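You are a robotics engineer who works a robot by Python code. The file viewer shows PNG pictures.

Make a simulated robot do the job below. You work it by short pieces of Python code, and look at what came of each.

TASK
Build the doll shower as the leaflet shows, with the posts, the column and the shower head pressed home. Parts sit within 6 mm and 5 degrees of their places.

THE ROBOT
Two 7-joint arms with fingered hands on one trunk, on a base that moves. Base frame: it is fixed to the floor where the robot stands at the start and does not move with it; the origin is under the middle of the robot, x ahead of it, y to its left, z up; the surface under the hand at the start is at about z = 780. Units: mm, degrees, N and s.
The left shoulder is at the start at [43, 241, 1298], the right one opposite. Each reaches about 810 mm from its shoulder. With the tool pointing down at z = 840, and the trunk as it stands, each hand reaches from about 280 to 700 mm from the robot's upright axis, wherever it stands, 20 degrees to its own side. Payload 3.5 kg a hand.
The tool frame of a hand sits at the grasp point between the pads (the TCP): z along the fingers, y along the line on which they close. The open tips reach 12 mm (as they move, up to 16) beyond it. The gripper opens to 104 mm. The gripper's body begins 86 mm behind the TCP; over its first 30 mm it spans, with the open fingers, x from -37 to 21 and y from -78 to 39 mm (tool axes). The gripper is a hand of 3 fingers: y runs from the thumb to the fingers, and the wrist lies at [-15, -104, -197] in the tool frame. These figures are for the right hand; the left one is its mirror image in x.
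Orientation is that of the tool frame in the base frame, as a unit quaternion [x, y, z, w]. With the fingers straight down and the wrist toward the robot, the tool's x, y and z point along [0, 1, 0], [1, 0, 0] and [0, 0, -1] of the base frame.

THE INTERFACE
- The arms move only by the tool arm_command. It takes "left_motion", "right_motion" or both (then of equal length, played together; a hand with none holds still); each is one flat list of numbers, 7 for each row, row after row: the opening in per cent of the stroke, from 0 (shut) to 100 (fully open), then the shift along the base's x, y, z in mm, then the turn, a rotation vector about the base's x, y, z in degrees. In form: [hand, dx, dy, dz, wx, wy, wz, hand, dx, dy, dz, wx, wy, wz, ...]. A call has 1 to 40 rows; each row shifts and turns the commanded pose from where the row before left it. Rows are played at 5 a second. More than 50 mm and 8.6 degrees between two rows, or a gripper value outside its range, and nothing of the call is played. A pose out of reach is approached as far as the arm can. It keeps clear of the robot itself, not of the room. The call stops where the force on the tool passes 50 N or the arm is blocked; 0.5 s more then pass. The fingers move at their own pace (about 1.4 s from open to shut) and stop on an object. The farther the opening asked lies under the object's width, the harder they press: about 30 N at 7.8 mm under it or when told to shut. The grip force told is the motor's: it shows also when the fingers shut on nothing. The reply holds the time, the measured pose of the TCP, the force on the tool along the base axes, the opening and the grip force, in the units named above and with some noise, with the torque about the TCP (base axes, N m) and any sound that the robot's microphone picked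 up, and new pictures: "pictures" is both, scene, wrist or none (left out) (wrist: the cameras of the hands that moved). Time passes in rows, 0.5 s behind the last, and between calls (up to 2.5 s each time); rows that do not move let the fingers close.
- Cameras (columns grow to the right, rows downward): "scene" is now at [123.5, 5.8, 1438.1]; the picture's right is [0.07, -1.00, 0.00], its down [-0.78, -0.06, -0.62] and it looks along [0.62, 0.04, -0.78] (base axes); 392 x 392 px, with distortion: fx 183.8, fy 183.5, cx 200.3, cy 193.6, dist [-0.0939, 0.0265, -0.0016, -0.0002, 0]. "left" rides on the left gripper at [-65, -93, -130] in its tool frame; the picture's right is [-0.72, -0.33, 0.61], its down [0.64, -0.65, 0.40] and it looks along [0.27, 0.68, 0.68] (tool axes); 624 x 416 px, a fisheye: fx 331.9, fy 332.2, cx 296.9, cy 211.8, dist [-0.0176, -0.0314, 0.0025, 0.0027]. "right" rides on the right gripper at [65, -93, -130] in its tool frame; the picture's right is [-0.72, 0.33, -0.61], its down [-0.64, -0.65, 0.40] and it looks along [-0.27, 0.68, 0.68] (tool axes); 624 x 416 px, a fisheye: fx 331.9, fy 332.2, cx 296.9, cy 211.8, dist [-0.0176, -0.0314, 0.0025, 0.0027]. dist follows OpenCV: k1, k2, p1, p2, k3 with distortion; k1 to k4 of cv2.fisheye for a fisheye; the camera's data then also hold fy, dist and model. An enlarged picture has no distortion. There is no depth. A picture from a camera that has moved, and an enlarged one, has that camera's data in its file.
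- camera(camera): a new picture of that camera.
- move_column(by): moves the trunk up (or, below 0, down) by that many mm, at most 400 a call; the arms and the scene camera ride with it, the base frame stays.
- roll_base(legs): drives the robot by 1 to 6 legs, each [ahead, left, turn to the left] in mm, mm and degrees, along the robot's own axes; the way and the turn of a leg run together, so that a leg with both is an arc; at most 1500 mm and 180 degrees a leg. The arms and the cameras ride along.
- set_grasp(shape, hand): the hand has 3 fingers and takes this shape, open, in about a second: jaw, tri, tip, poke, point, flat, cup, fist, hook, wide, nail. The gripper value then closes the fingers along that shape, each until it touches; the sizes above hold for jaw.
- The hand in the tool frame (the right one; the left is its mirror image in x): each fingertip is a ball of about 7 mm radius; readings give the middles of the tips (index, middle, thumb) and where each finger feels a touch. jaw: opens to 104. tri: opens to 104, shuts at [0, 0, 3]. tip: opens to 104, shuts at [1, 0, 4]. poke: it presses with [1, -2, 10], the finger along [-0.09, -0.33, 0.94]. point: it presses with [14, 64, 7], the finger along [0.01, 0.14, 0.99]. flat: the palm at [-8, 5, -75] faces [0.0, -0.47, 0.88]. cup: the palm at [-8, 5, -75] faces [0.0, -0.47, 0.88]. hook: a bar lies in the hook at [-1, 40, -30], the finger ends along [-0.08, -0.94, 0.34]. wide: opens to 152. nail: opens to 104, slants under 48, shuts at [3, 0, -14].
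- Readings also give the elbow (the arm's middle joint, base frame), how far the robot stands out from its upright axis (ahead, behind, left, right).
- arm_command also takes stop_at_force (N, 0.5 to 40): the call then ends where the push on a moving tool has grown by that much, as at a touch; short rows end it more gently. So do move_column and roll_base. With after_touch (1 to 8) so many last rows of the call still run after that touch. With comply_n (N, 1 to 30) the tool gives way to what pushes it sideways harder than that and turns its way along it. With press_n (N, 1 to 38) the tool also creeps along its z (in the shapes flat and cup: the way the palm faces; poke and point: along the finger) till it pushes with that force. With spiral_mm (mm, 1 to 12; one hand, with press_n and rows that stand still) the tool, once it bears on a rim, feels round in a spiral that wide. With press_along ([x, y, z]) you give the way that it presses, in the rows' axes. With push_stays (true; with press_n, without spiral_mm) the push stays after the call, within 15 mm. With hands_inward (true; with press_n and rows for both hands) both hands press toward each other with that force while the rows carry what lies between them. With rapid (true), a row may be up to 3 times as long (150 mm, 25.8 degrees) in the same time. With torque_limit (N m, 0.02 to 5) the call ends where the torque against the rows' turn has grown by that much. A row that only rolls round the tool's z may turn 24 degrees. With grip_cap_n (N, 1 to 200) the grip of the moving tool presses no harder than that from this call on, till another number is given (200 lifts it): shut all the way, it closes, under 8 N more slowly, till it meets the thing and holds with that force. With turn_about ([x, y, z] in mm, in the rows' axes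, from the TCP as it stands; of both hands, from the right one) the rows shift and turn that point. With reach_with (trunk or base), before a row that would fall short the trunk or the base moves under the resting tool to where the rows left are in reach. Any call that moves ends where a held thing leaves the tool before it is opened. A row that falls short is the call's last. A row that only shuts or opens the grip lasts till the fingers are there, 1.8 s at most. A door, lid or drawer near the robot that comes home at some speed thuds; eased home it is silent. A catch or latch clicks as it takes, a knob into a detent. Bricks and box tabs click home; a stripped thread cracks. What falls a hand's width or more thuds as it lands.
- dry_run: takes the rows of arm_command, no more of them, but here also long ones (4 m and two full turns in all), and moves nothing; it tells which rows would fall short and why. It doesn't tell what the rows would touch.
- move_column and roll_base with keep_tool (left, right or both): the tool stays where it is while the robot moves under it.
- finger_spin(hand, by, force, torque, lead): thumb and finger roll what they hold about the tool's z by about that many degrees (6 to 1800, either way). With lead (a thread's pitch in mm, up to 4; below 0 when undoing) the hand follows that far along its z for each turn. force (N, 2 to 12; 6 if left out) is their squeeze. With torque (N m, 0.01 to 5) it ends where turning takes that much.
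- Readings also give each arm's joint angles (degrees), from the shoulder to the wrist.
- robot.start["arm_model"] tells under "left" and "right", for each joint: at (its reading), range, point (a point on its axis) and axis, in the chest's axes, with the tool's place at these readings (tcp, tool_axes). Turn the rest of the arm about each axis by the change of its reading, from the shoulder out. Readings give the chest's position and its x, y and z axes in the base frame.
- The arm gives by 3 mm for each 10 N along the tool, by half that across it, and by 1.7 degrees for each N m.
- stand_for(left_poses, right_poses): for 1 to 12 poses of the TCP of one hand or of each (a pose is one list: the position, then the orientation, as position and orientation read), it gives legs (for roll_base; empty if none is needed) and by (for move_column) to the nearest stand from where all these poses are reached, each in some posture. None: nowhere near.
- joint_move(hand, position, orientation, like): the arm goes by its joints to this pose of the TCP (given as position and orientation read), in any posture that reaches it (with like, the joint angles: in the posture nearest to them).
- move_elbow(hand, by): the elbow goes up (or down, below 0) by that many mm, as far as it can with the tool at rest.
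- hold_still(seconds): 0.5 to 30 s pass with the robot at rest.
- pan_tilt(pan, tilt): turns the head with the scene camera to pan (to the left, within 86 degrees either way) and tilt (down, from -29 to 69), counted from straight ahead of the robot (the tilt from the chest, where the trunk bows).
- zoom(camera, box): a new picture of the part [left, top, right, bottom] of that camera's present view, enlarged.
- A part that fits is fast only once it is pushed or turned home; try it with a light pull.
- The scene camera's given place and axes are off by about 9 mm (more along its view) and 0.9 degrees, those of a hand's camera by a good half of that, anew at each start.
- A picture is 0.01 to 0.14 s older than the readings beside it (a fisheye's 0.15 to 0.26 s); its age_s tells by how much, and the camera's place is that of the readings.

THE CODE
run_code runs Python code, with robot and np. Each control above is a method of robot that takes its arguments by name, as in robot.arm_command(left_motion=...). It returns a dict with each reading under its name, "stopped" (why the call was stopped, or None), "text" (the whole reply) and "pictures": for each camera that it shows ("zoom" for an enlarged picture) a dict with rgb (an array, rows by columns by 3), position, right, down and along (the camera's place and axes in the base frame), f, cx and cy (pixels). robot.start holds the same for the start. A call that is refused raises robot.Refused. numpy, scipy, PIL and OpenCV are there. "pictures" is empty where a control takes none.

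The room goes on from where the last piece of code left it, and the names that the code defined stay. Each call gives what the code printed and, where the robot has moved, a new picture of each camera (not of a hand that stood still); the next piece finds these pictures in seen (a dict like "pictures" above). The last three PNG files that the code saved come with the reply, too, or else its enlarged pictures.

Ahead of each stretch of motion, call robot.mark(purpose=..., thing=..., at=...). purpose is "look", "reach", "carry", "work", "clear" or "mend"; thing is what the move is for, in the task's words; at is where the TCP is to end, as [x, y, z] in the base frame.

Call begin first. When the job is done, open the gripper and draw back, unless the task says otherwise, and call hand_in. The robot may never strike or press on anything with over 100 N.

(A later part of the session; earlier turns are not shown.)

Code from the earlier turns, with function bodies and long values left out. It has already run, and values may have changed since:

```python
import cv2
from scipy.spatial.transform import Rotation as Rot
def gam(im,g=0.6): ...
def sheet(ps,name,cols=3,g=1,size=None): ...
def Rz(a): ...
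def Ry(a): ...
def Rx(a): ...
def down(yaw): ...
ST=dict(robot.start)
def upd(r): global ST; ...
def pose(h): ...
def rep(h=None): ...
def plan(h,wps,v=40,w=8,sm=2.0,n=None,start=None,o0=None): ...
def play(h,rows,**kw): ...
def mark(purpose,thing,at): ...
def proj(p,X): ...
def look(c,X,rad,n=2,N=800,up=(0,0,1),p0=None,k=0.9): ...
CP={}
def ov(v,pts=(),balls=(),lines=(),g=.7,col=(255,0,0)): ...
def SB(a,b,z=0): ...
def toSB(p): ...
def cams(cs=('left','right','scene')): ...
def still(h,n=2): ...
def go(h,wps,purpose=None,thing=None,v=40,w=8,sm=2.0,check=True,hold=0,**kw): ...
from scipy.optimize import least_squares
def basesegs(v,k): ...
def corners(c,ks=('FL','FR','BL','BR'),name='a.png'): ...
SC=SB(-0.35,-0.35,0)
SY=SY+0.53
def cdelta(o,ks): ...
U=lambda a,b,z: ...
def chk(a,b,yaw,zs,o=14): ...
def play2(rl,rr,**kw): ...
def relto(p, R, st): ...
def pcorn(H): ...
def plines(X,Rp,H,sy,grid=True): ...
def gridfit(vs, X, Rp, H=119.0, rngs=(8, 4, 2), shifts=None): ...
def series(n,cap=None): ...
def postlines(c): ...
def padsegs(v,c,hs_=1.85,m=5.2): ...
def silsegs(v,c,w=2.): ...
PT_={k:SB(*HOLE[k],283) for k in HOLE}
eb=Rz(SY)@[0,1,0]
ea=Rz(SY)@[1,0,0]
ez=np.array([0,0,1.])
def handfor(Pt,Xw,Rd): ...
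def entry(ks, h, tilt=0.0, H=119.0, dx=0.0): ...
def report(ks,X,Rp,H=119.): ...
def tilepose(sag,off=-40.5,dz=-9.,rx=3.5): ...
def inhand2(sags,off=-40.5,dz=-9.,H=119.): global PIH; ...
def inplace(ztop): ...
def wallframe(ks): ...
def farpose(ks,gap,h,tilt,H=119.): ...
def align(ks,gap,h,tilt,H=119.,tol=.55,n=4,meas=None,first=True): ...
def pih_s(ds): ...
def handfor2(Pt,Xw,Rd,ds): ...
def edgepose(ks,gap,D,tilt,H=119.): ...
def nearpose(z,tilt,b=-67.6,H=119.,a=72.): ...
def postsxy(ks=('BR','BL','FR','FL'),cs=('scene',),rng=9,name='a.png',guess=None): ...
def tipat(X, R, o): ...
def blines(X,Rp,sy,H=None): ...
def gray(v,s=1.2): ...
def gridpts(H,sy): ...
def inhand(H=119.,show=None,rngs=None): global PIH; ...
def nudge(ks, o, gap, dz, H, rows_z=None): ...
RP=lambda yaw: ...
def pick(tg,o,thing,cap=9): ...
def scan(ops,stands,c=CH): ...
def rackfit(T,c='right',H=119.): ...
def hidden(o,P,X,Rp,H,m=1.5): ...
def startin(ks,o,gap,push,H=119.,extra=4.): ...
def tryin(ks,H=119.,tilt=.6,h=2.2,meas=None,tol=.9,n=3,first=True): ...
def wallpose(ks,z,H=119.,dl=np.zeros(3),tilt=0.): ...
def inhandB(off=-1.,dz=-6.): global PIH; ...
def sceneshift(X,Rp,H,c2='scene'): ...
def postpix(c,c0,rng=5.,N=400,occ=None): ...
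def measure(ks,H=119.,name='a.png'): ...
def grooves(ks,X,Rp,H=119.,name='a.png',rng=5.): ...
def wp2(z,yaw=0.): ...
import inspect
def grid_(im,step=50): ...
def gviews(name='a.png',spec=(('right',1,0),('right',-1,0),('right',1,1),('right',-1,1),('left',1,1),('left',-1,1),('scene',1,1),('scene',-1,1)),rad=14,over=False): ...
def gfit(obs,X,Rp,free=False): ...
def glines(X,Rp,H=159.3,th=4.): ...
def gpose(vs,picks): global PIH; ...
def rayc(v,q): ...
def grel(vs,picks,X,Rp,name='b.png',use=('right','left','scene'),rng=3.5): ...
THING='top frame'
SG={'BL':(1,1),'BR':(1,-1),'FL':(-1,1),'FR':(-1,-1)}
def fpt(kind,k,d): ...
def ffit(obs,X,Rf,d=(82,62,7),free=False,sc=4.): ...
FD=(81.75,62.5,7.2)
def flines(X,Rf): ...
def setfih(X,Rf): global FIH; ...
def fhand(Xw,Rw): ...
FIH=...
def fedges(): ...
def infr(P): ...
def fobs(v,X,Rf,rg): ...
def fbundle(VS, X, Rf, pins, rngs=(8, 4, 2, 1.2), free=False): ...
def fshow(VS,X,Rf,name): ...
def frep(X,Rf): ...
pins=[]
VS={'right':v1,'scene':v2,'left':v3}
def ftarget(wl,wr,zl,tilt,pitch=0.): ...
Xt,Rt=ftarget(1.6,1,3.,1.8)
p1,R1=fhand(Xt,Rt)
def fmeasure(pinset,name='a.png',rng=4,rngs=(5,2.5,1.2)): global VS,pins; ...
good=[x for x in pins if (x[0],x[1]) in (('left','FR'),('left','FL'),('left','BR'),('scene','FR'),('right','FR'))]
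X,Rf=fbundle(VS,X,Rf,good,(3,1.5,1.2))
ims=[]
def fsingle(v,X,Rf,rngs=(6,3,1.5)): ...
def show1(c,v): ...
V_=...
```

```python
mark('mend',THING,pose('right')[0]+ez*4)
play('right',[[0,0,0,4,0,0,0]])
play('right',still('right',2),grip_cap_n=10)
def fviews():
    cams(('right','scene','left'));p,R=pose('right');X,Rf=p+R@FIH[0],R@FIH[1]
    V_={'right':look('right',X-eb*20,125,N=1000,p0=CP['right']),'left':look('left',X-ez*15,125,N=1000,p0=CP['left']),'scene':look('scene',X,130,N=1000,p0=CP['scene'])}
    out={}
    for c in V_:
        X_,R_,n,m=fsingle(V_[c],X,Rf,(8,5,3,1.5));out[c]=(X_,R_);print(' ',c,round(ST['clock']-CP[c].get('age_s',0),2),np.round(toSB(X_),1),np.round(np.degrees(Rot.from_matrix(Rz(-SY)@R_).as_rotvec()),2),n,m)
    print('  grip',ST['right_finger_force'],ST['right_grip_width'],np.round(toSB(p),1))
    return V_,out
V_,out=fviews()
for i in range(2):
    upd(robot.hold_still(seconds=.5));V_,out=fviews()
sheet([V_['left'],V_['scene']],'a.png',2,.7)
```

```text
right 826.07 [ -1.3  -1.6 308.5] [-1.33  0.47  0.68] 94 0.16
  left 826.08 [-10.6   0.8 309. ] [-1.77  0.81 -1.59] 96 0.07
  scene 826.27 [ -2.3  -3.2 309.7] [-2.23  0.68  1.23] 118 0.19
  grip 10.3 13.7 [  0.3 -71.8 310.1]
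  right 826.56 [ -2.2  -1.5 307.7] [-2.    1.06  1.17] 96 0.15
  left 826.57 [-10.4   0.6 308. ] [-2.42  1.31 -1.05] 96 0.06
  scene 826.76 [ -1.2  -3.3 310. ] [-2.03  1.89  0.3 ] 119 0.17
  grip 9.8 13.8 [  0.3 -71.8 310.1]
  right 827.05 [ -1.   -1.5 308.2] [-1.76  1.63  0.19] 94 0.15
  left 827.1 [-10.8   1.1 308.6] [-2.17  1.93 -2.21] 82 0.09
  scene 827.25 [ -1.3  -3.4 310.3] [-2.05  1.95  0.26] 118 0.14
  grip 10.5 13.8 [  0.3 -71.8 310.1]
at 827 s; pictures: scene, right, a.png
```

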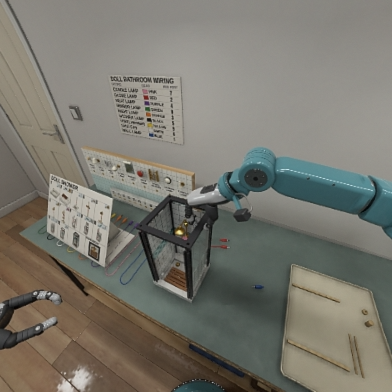

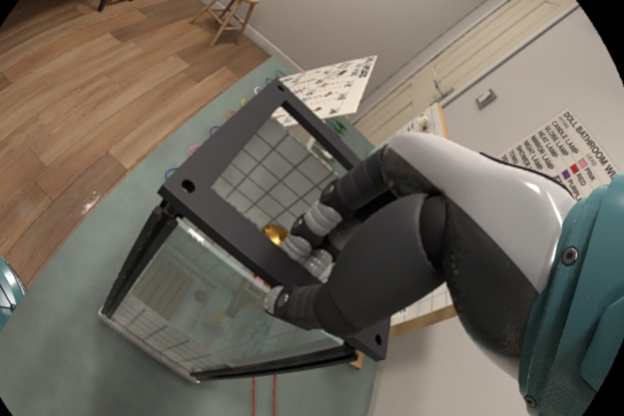

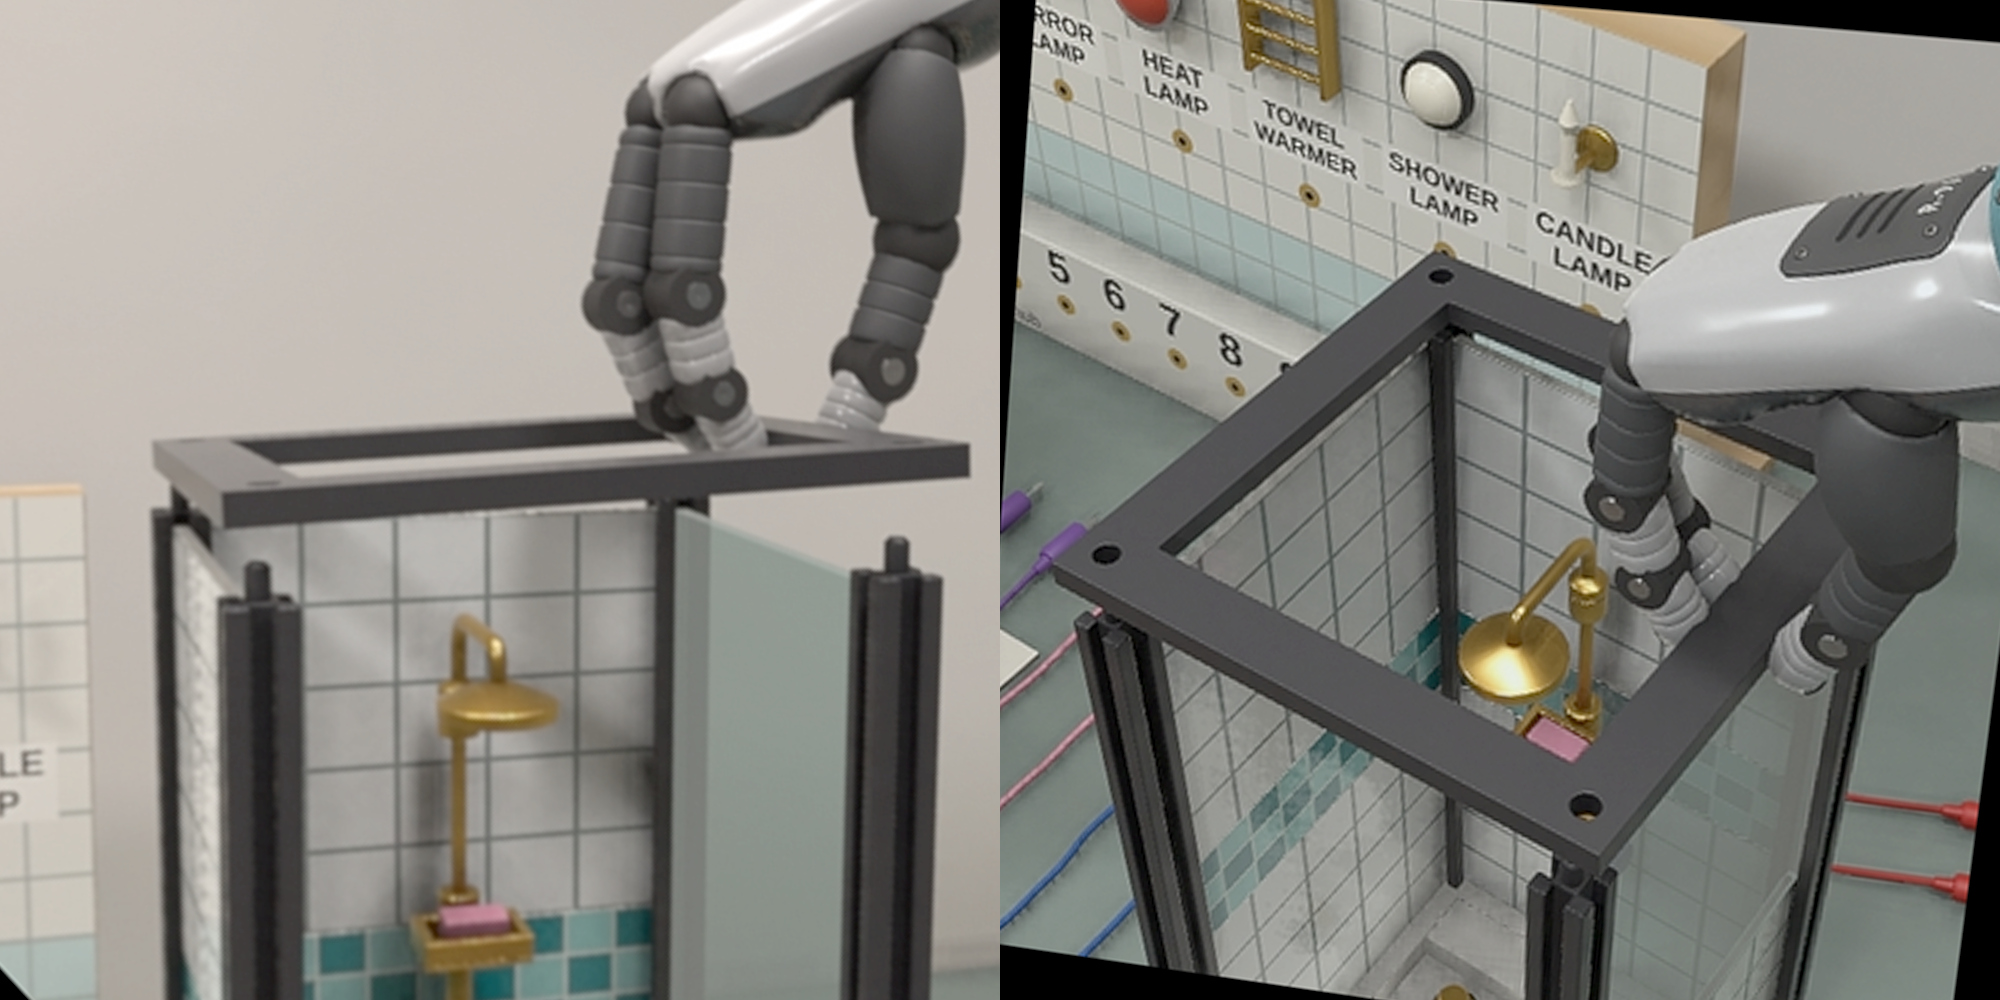

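```python
def getpins(pinset,name='b.png',rng=3.):
    pins=[];ims=[]
    for c,kk in pinset:
        for k in kk:
            v,q,s,im=postpix(c,PT_[k],rng);pins.append((c,k,v,q));ims.append(cv2.resize(im,(330,330)))
    sheet(ims,name,len(ims));return pins
pins=getpins((('left',('FR','FL')),('scene',('FR',)),('right',('FR',))))
X,Rf=fbundle(V_,*out['scene'],pins,(4,2,1.2));setfih(X,Rf);oo=frep(X,Rf)
def fcheck(X,Rf,name='a.png',spec=(('left','FL'),('left','FR'),('scene','FL'),('scene','FR'),('scene','BL'),('right','FR'),('right','BR'),('right','FL')),over=True):
    ims=[]
    for c,k in spec:
        v=look(c,PT_[k]+ez*8,20,N=480,p0=CP[c]);cc=fbundle.cx[c];mv=lambda L:fbundle.mv(np.array(L),cc)
        sq=[PT_[k]+Rz(SY)@[x,y,0] for x,y in ((7.7,7.7),(7.7,-7.7),(-7.7,-7.7),(-7.7,7.7),(7.7,7.7))]
        vl=[[q,q-ez*25] for q in sq[:4]]
        ims.append(ov(v,lines=[mv(L) for L in flines(X,Rf)+[sq]+vl],pts=[mv([PT_[k]+ez*8.2])[0]],g=.55) if over else gam(v['rgb'],.55))
    sheet(ims,name,4)
fcheck(X,Rf)
```

```text
{'right': (94, [-1.4, 0.5, 0.3, 0.3, -0.1, -0.0]), 'left': (79, [-0.1, -0.7, -0.6, 0.1, 0.0, 0.0]), 'scene': (118, [-1.3, -1.0, 1.9, 0.1, 0.0, -0.0])} med 0.068
frame in hand [-0.6 69.5  5.5] [ -3.03   4.38 -90.15]  t 827.3
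hole underside minus pin top (a,b,z) {'BL': [-1.78, -3.29, 3.85], 'BR': [-1.24, -1.29, 8.95], 'FL': [0.18, -1.77, 8.54], 'FR': [0.16, -2.51, 13.64]} tilt [-2.04  1.86  0.31]
at 827 s; pictures: b.png, a.png
```

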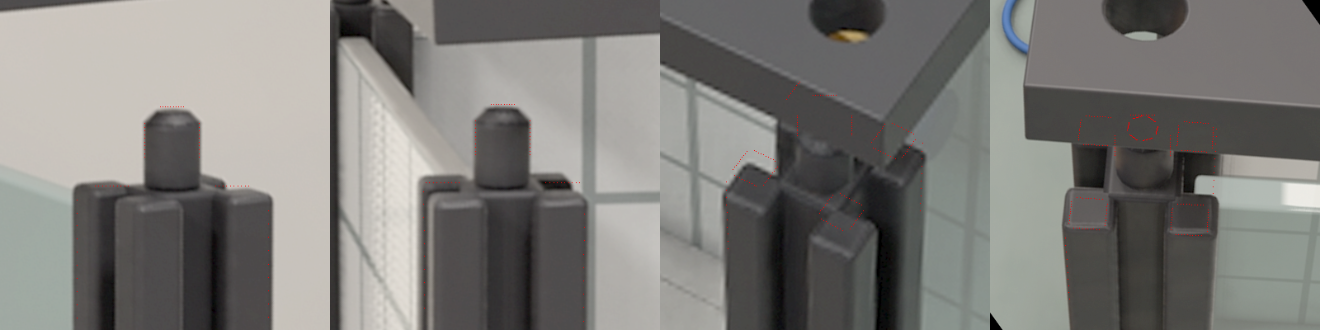

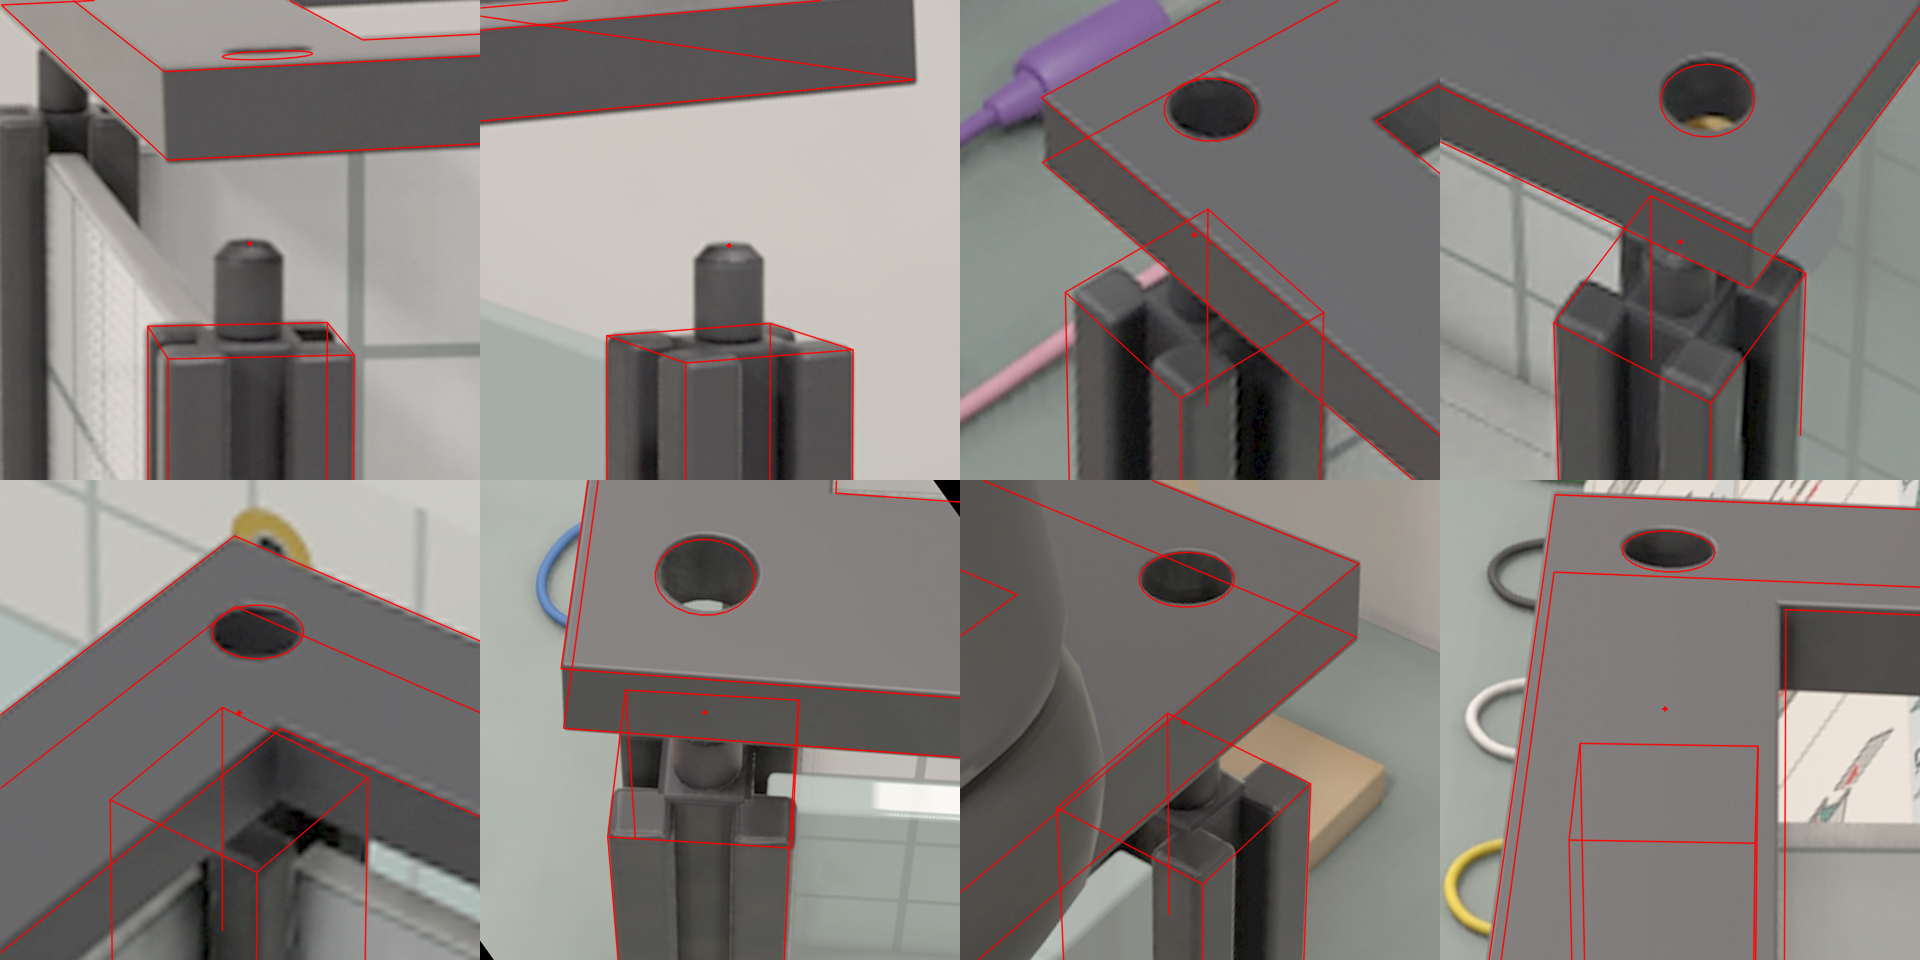

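```python
src=inspect.getsource(fbundle).replace("(2 if c=='scene' else 1)","(12 if c=='scene' else 1)")
exec(src)
X,Rf=fbundle(V_,X,Rf,[x for x in pins if x[0]!='scene'],(3,1.5,1.2));setfih(X,Rf);oo=frep(X,Rf)
def fdelta(X,Rf,Xt,Rt):
    p,R=pose('right');Q=Rt@Rf.T;return Xt+Q@(p-X)-p,np.degrees(Rot.from_matrix(Q).as_rotvec())
Xt,Rt=ftarget(2,1,3.,2.1);frep(Xt,Rt)
d,w=fdelta(X,Rf,Xt,Rt);print(np.round(d@Rz(SY),2),np.round(w@Rz(SY),2))
mark('carry',THING,pose('right')[0]+d)
play('right',[[0,*(d/2),*(w/2)]]*2+still('right',1))
V_,out=fviews()
pins=getpins((('left',('FR','FL')),('right',('FR',))))
X,Rf=fbundle(V_,*out['scene'],pins,(4,2,1.2));setfih(X,Rf);oo=frep(X,Rf)
fcheck(X,Rf)
```

```text
{'right': (94, [-1.1, 0.5, -0.3, -0.0, -0.1, -0.1]), 'left': (79, [0.0, -0.8, -1.1, -0.2, 0.1, -0.0]), 'scene': (116, [-0.1, -0.2, 0.0, 0.0, 0.0, 0.0])} med 0.066
frame in hand [-0.4 69.5  5. ] [ -2.87   4.08 -90.11]  t 827.3
hole underside minus pin top (a,b,z) {'BL': [-2.05, -3.18, 4.85], 'BR': [-1.42, -1.2, 9.21], 'FL': [-0.11, -1.78, 9.32], 'FR': [-0.03, -2.54, 13.68]} tilt [-1.74  1.77  0.35]
hole underside minus pin top (a,b,z) {'BL': [-1.07, -0.62, 3.0], 'BR': [-0.15, 1.4, 8.28], 'FL': [0.81, 0.36, 3.0], 'FR': [1.17, -0.37, 8.28]} tilt [-2.1  -0.01  0.49]
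[ 1.02  2.42 -3.19] [-0.35 -1.78  0.17]
  right 827.86 [  1.1   0.4 303.8] [-2.95 -1.27  0.58] 88 0.16
  left 827.9 [ -0.5   0.1 303.5] [-2.86 -0.56  0.01] 122 0.06
  scene 828.06 [ -0.6  -0.2 304.2] [-3.13 -0.8   0.83] 119 0.18
  grip 9.8 13.7 [  0.2 -69.6 306.1]
{'right': (87, [0.8, -0.6, -0.6, 0.1, -0.3, -0.1]), 'left': (121, [-0.2, -1.1, -1.0, 0.2, 0.2, -0.7]), 'scene': (120, [-1.0, -1.5, -0.1, -0.0, -0.0, 0.0])} med 0.069
frame in hand [-1.3 70.5  4.7] [ -4.56   4.09 -90.01]  t 828.1
hole underside minus pin top (a,b,z) {'BL': [-1.89, 0.41, 2.31], 'BR': [-0.25, 2.55, 10.15], 'FL': [0.01, 0.55, 0.35], 'FR': [1.09, -0.05, 8.19]} tilt [-3.12 -0.8   0.8 ]
at 828 s; pictures: scene, right, b.png, a.png
```

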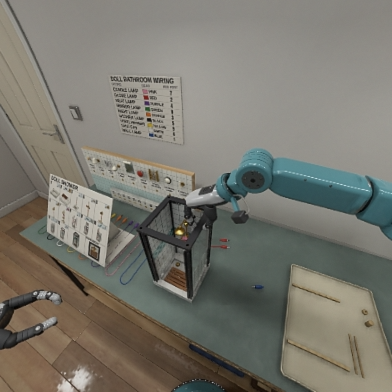

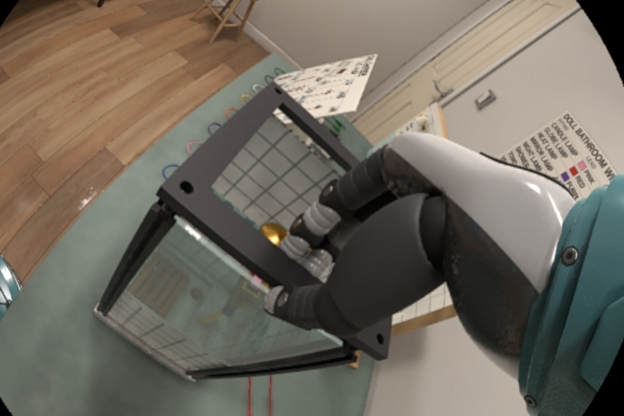

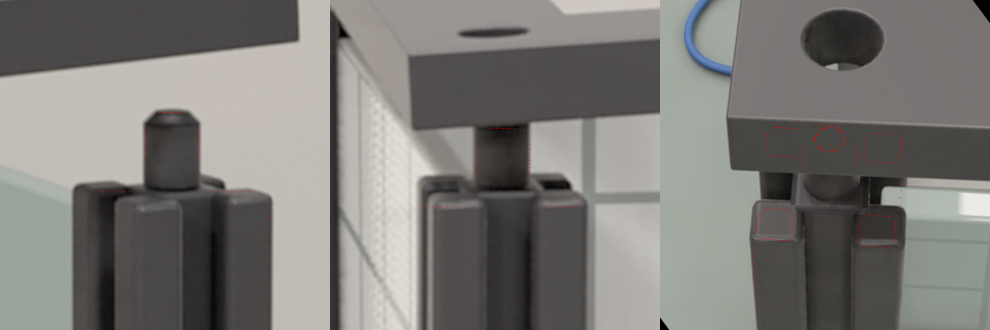

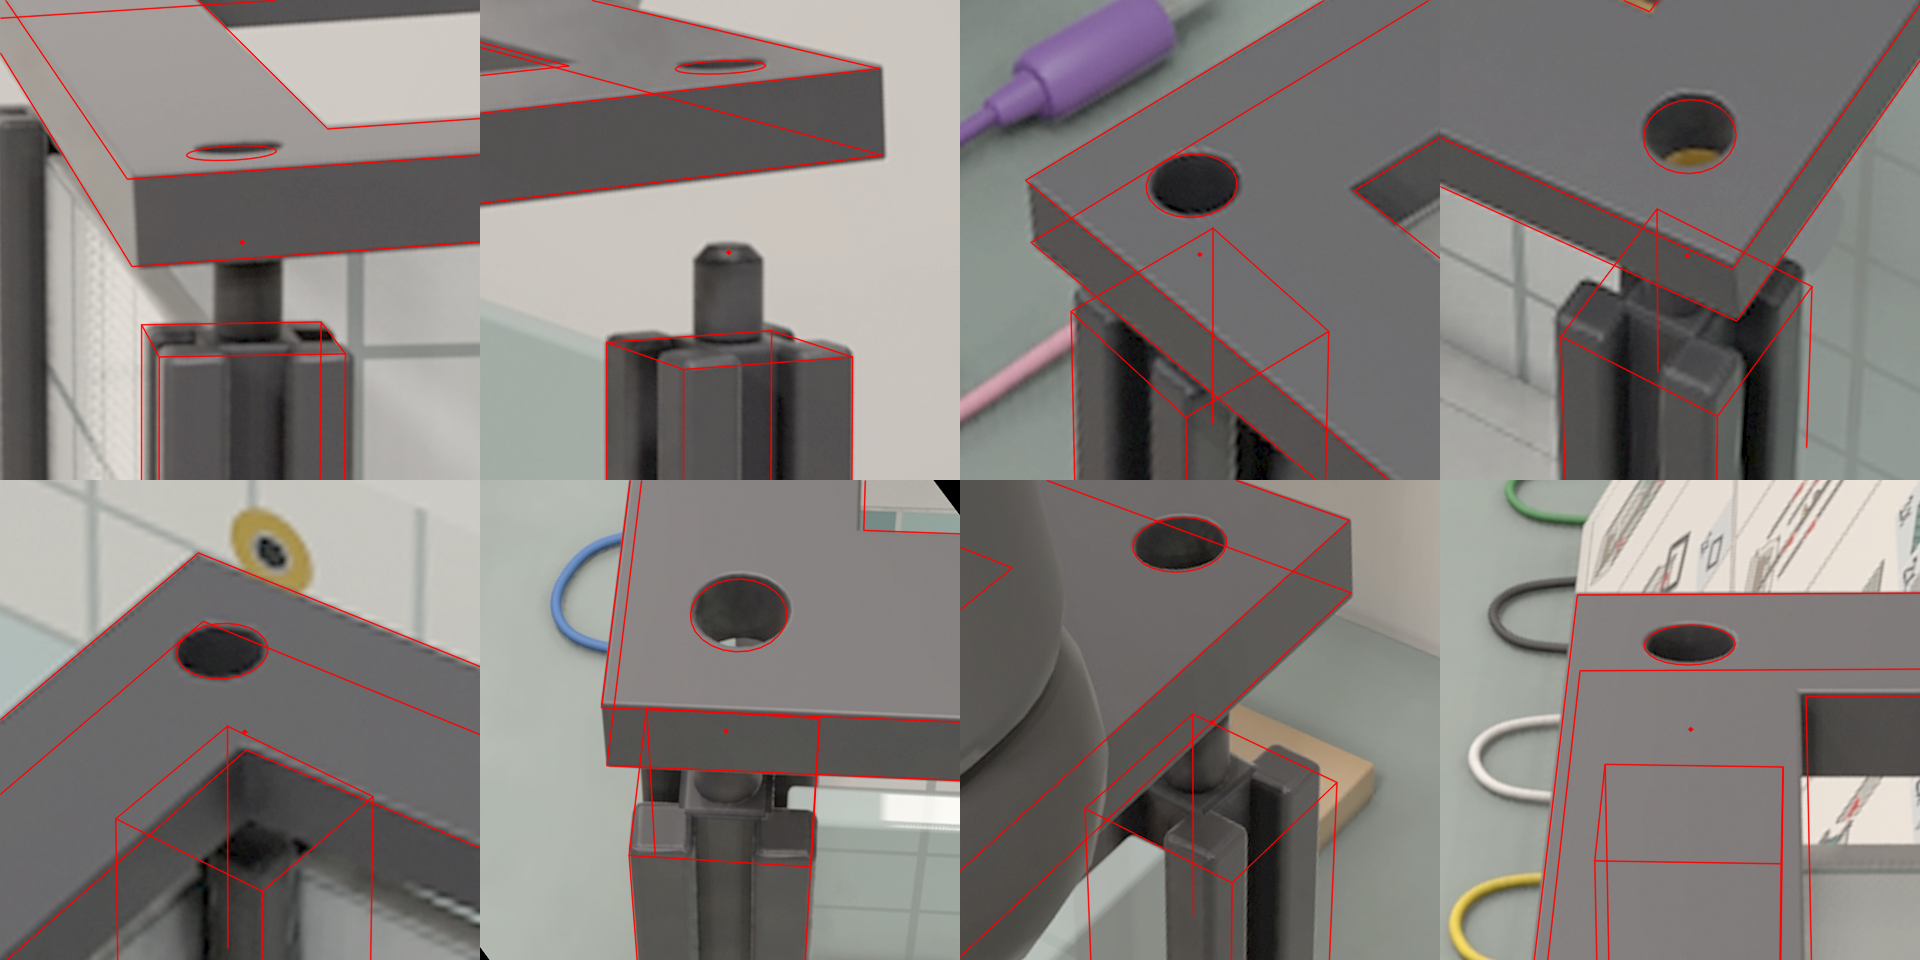

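```python
Xt,Rt=ftarget(3,1,1.2,3.1);frep(Xt,Rt)
d,w=fdelta(X,Rf,Xt,Rt);print(np.round(d@Rz(SY),2),np.round(w@Rz(SY),2))
mark('carry',THING,pose('right')[0]+d-ez*5)
play('right',[[0,*d,*w],[0,0,0,-2.5,0,0,0],[0,0,0,-2.7,0,0,0]]+still('right',1))
V_,out=fviews()
pins=getpins((('left',('FR',)),('right',('FR',))))
X,Rf=fbundle(V_,*out['scene'],pins,(4,2,1.2));setfih(X,Rf);oo=frep(X,Rf)
fcheck(X,Rf)
```

```text
hole underside minus pin top (a,b,z) {'BL': [-1.04, -0.4, 1.2], 'BR': [0.21, 1.73, 8.99], 'FL': [0.85, 0.25, 1.2], 'FR': [1.53, -0.36, 8.99]} tilt [-3.1  -0.02  0.62]
[ 0.52 -0.56 -0.17] [ 0.01  0.78 -0.2 ]
  right 828.66 [  2.1   0.6 299.8] [-1.82 -0.29  0.32] 92 0.18
  left 828.67 [  1.1  -0.1 300.9] [-2.1   0.13  0.35] 103 0.07
  scene 828.86 [  0.6  -0.7 302.5] [-1.43  0.27  0.47] 117 0.16
  grip 9.7 13.7 [  2.  -69.4 301.4]
{'right': (91, [0.4, 0.3, -3.0, -0.2, -0.4, -0.1]), 'left': (119, [-0.4, -0.6, -1.8, -0.6, -0.1, -0.1]), 'scene': (115, [-1.2, -1.2, -0.0, 0.0, 0.0, 0.0])} med 0.064
frame in hand [-0.5 69.7  1.8] [ -3.07   3.3  -90.08]  t 828.9
hole underside minus pin top (a,b,z) {'BL': [-0.22, -0.54, 1.31], 'BR': [0.6, 1.42, 5.14], 'FL': [1.66, 0.54, 1.91], 'FR': [1.93, -0.23, 5.75]} tilt [-1.53  0.24  0.45]
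at 829 s; pictures: scene, right, b.png, a.png
```

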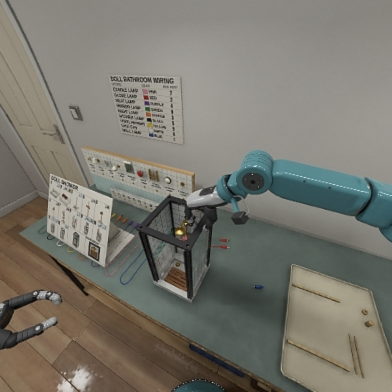

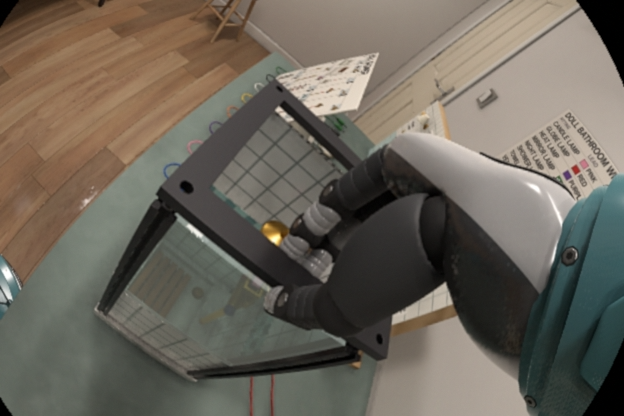

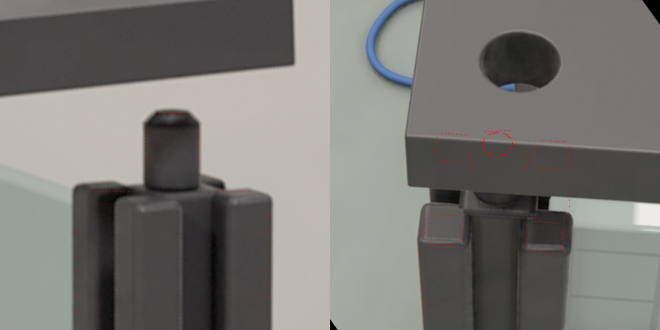

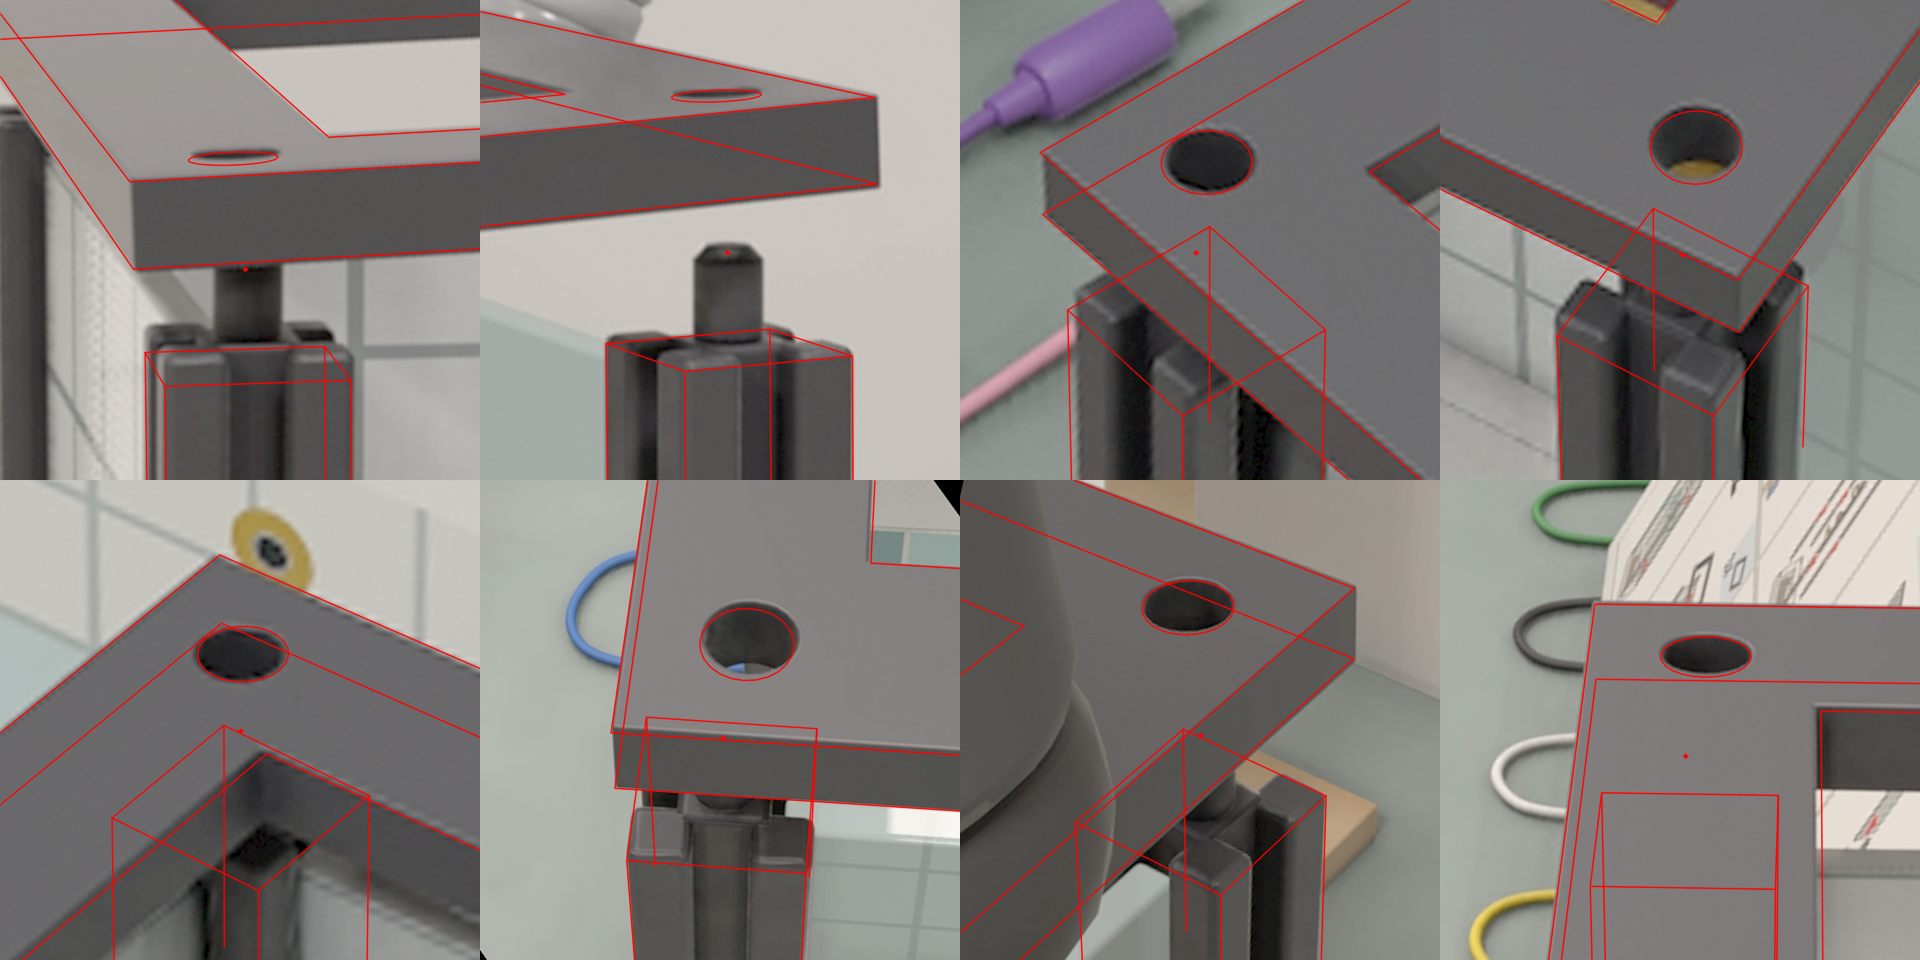

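```python
d=-ea*1.0-eb*.4
mark('carry',THING,pose('right')[0]+d-ez*1.5)
w=-ea*2.
play('right',[[0,*d,0,0,0],[0,0,0,-.7,*(w/2)],[0,0,0,-.8,*(w/2)]]+still('right',1))
V_,out=fviews()
pins=getpins((('left',('FR',)),('right',('FR',))))
X,Rf=fbundle(V_,*out['scene'],pins,(4,2,1.2));setfih(X,Rf);oo=frep(X,Rf)
fcheck(X,Rf,over=False)
```

```text
right 829.76 [  0.8  -0.1 296.2] [-3.34 -0.53  0.39] 86 0.16
  left 829.77 [  0.9  -0.7 295.5] [-3.06 -0.01  0.39] 107 0.07
  scene 829.97 [  0.6  -0.4 297.3] [-3.18  0.01  0.39] 115 0.16
  grip 9.4 13.6 [  1.2 -70.1 299.9]
{'right': (86, [-0.4, -0.2, -0.8, -0.3, -0.2, -0.0]), 'left': (106, [-0.2, -0.7, -1.3, 0.0, 0.1, -0.0]), 'scene': (113, [-0.2, -0.1, -0.0, 0.0, 0.0, -0.0])} med 0.057
frame in hand [-0.7 70.   3.9] [ -3.08   2.69 -90.08]  t 830.0
hole underside minus pin top (a,b,z) {'BL': [-0.74, -1.14, -6.28], 'BR': [0.06, 0.98, 1.49], 'FL': [1.14, -0.06, -6.42], 'FR': [1.39, -0.68, 1.35]} tilt [-3.09 -0.07  0.45]
at 830 s; pictures: scene, b.png, a.png
```

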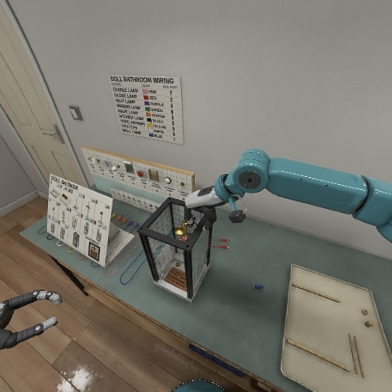

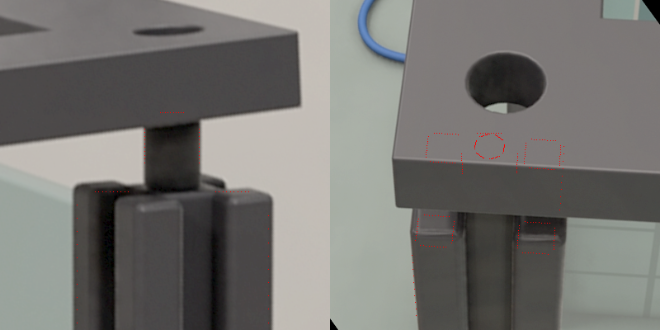

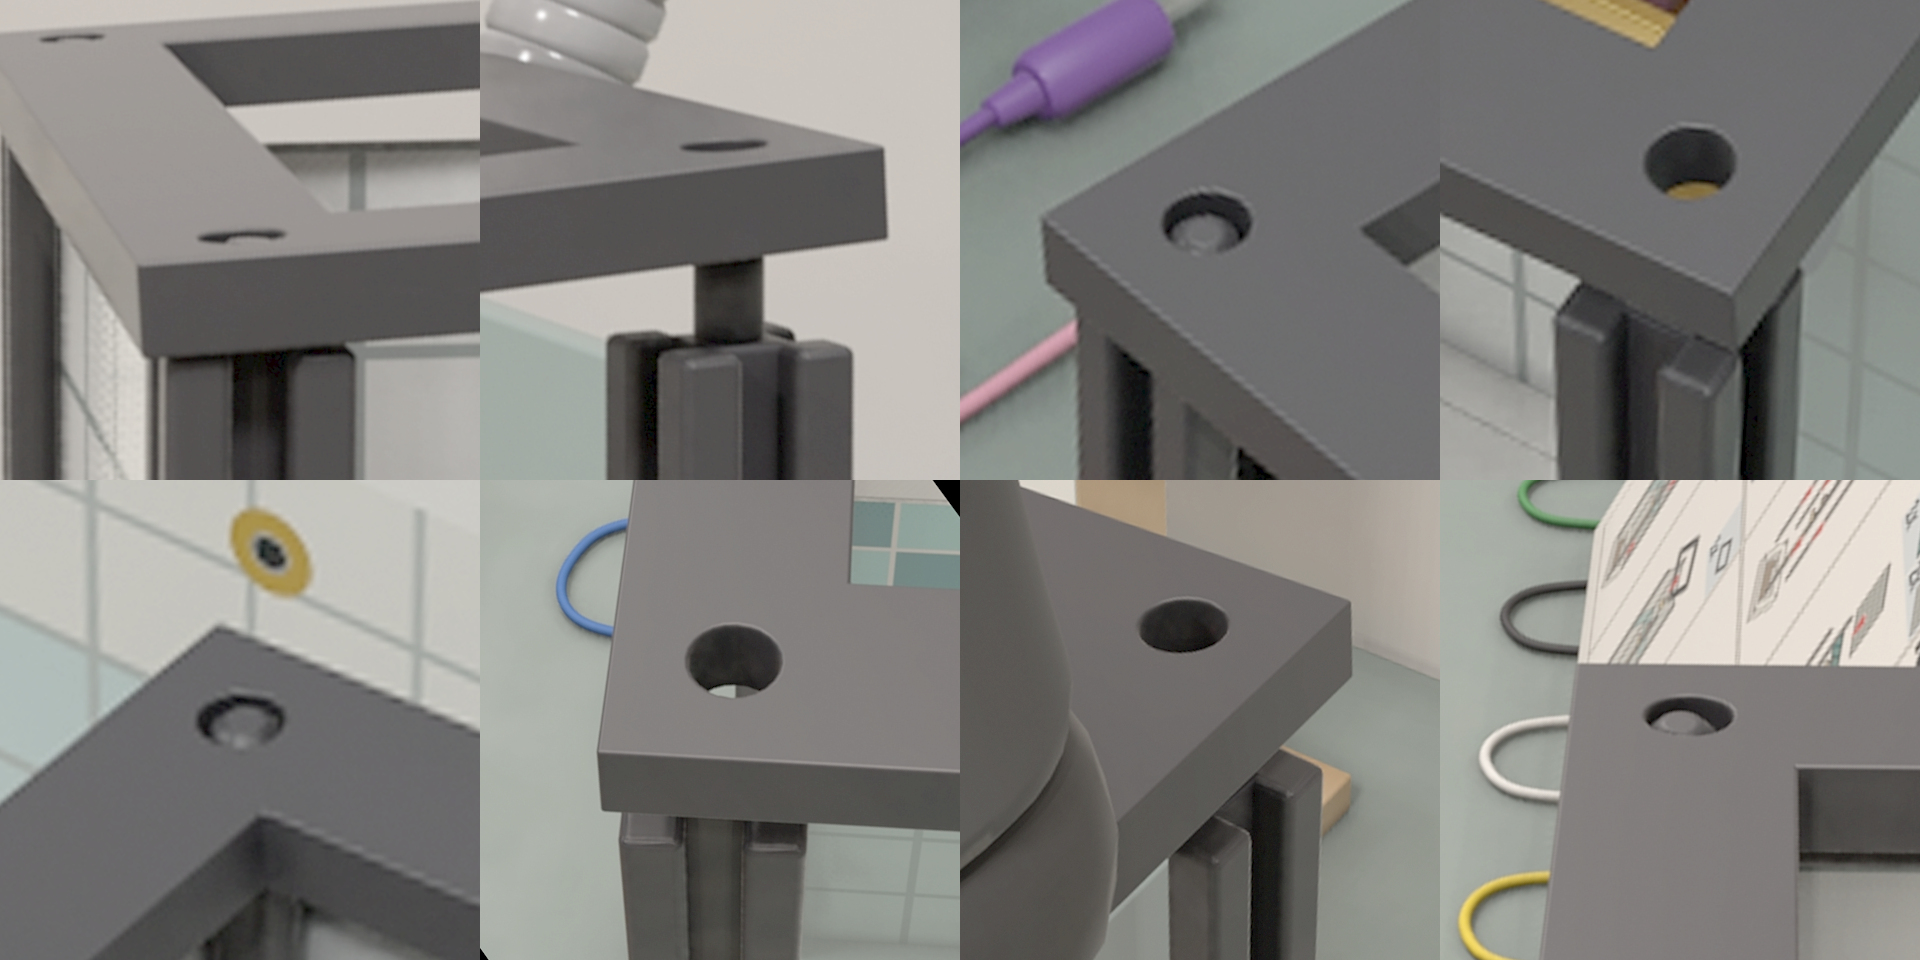

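```python
d=-ea*.7-eb*.3;w=ea*.65
mark('carry',THING,pose('right')[0]+d-ez*10.5)
r=play('right',[[0,*d,0,0,0]]+[[0,0,0,-2.1,*w]]*5,stop_at_force=3)
rep('right')
V_,out=fviews()
fcheck(X,Rf,over=False)
```

```text
STOPPED: stopped in row 6 (right hand): the force on the tool changed by as much as was asked; the commanded pose now lies on the row's line, as far along as the tool got
right [ 561.1  359.2 1094.3] z [-0.01  0.07 -1.  ] y [-0.11  0.99  0.07] w 13.6 gf 10.1 F [-0.4, -0.3, 1.5] M [0.02, -0.02, 0.01] q [83.1, 28.4, -84.6, 97.8, 78.4, -51.2, 5.1] el [613.2, -33.8, 1278.9]
base [157.5, 110.4, 31.2] chest [171.9, 118.5, 1325.1] stopped stopped in row 6 (right hand): the force on the tool changed by as much as was asked; the commanded pose now lies on the row's line, as far along as the tool got
right_fingertips: [[6.7, 10.8, 3.5], [-11.5, 11.1, 3.9], [-0.2, -17.6, 3.6]]
right_touch: [[6.0, 5.3, 3.3], [-10.2, 5.9, 2.5], [0.2, -12.5, 2.5]]
right joints allow a turn about the tool's z of: [180.0, -100.0]
stopped in row 6 (right hand): the force on the tool changed by as much as was asked; the commanded pose now lies on the row's line, as far along as the tool got
  right 831.87 [ -0.8  -0.1 291.8] [ 0.08 -0.19  0.05] 87 0.13
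  left 831.88 [  0.8  -1.3 291.2] [ 0.02 -0.06  0.25] 102 0.08
  scene 832.07 [ -0.   -1.1 293. ] [0.16 0.09 0.14] 120 0.15
  grip 10.1 13.6 [  0.4 -70.3 290.8]
at 832 s; pictures: scene, right, a.png
```

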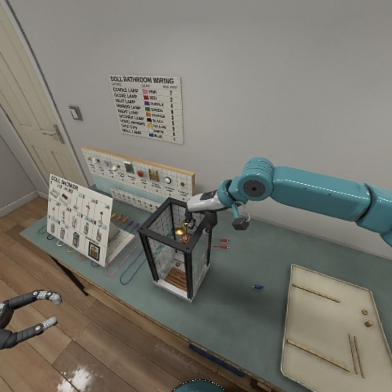

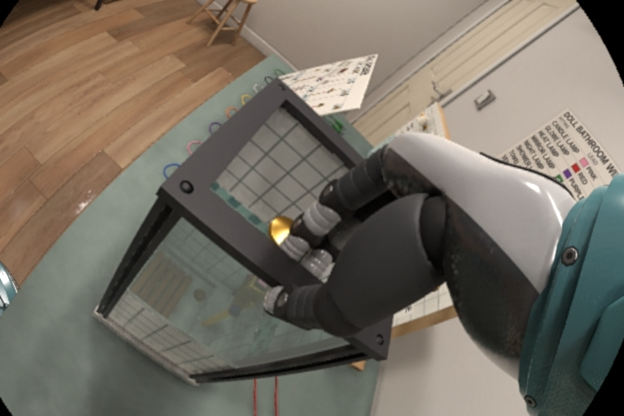

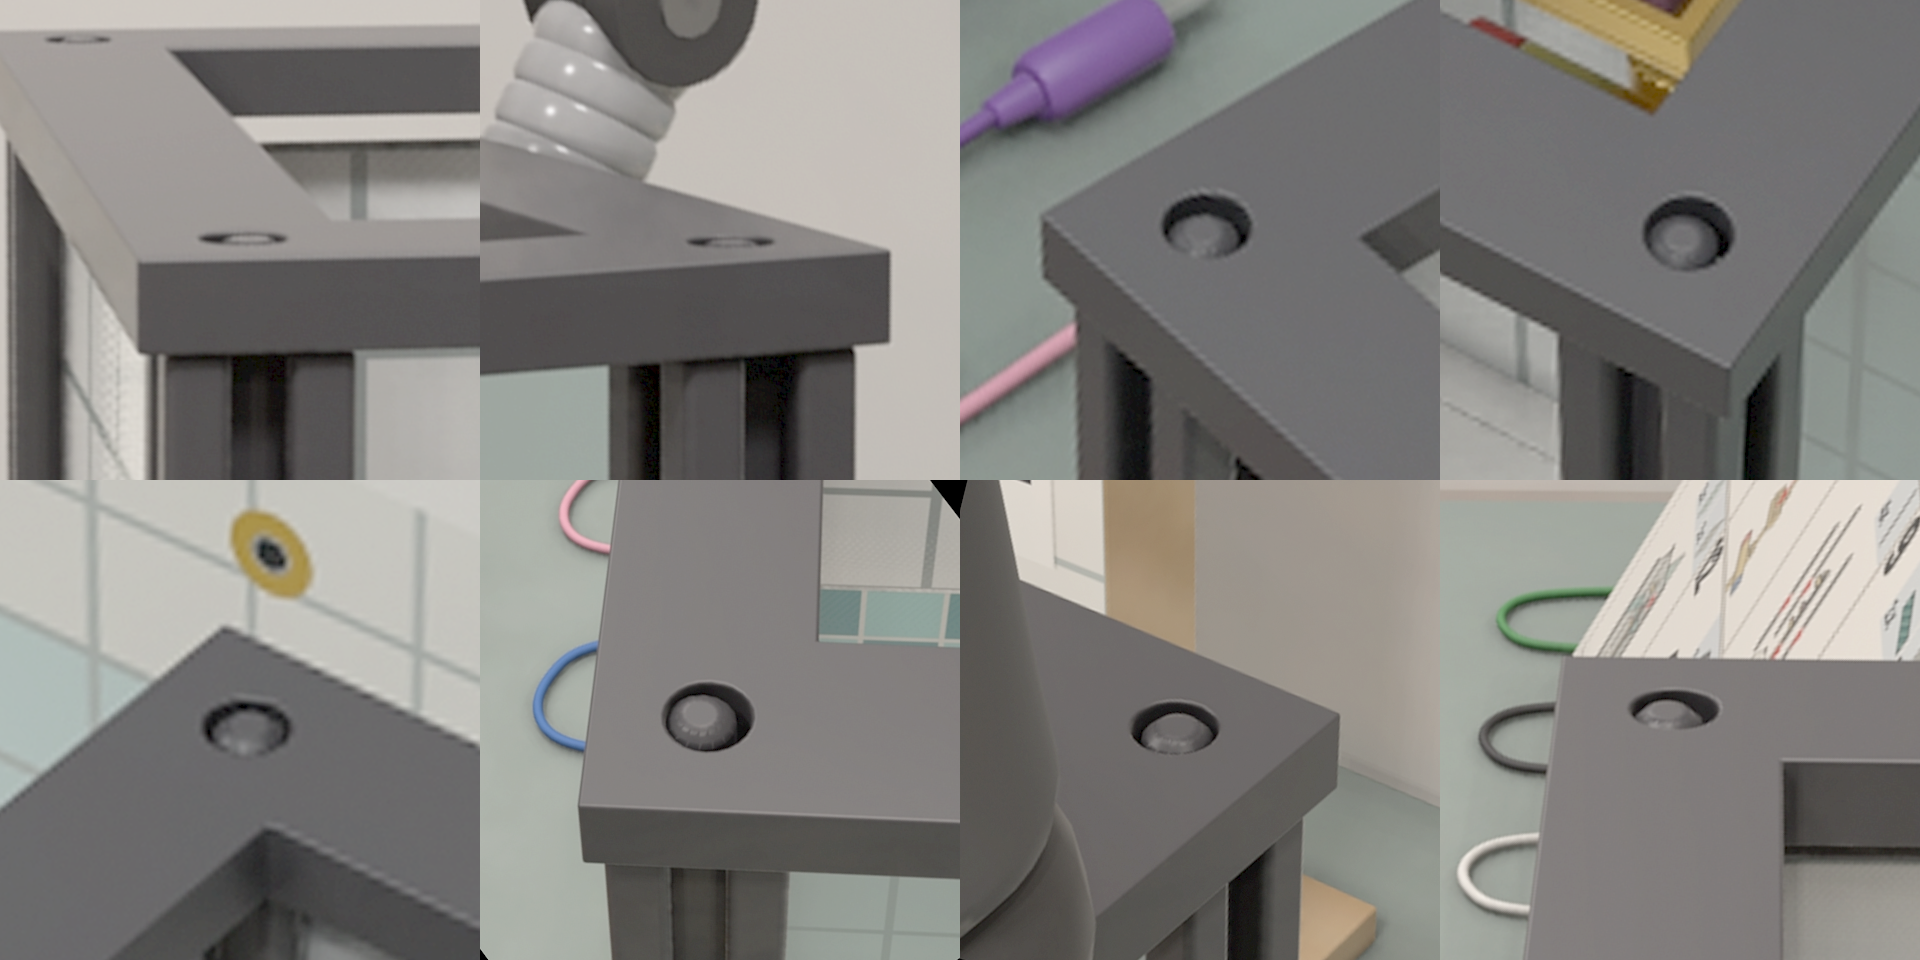

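```python
p,R=pose('right')
p1=SB(10,-135,395)
d=-eb*1.5
wps=[(p+d+ez*30,R,38,13),(p1,down(SY+90),45,26)]
rows=np.vstack([[38,*d,0,0,0],plan('right',wps,30,5,1.6,start=(p+d,R),o0=38)])
mark('clear',THING,p1)
r=play('right',rows)
cams(('right','scene','left'))
sheet([look('scene',SB(0,0,150),200,N=1000,p0=CP['scene']),look('left',SB(0,0,145),185,N=1000,p0=CP['left'])],'a.png',2,.8)
sheet([look('right',SB(0,0,190),190,N=1200,p0=CP['right'])],'b.png',1,.8)
```

```text
at 834 s; pictures: scene, right, a.png, b.png
```

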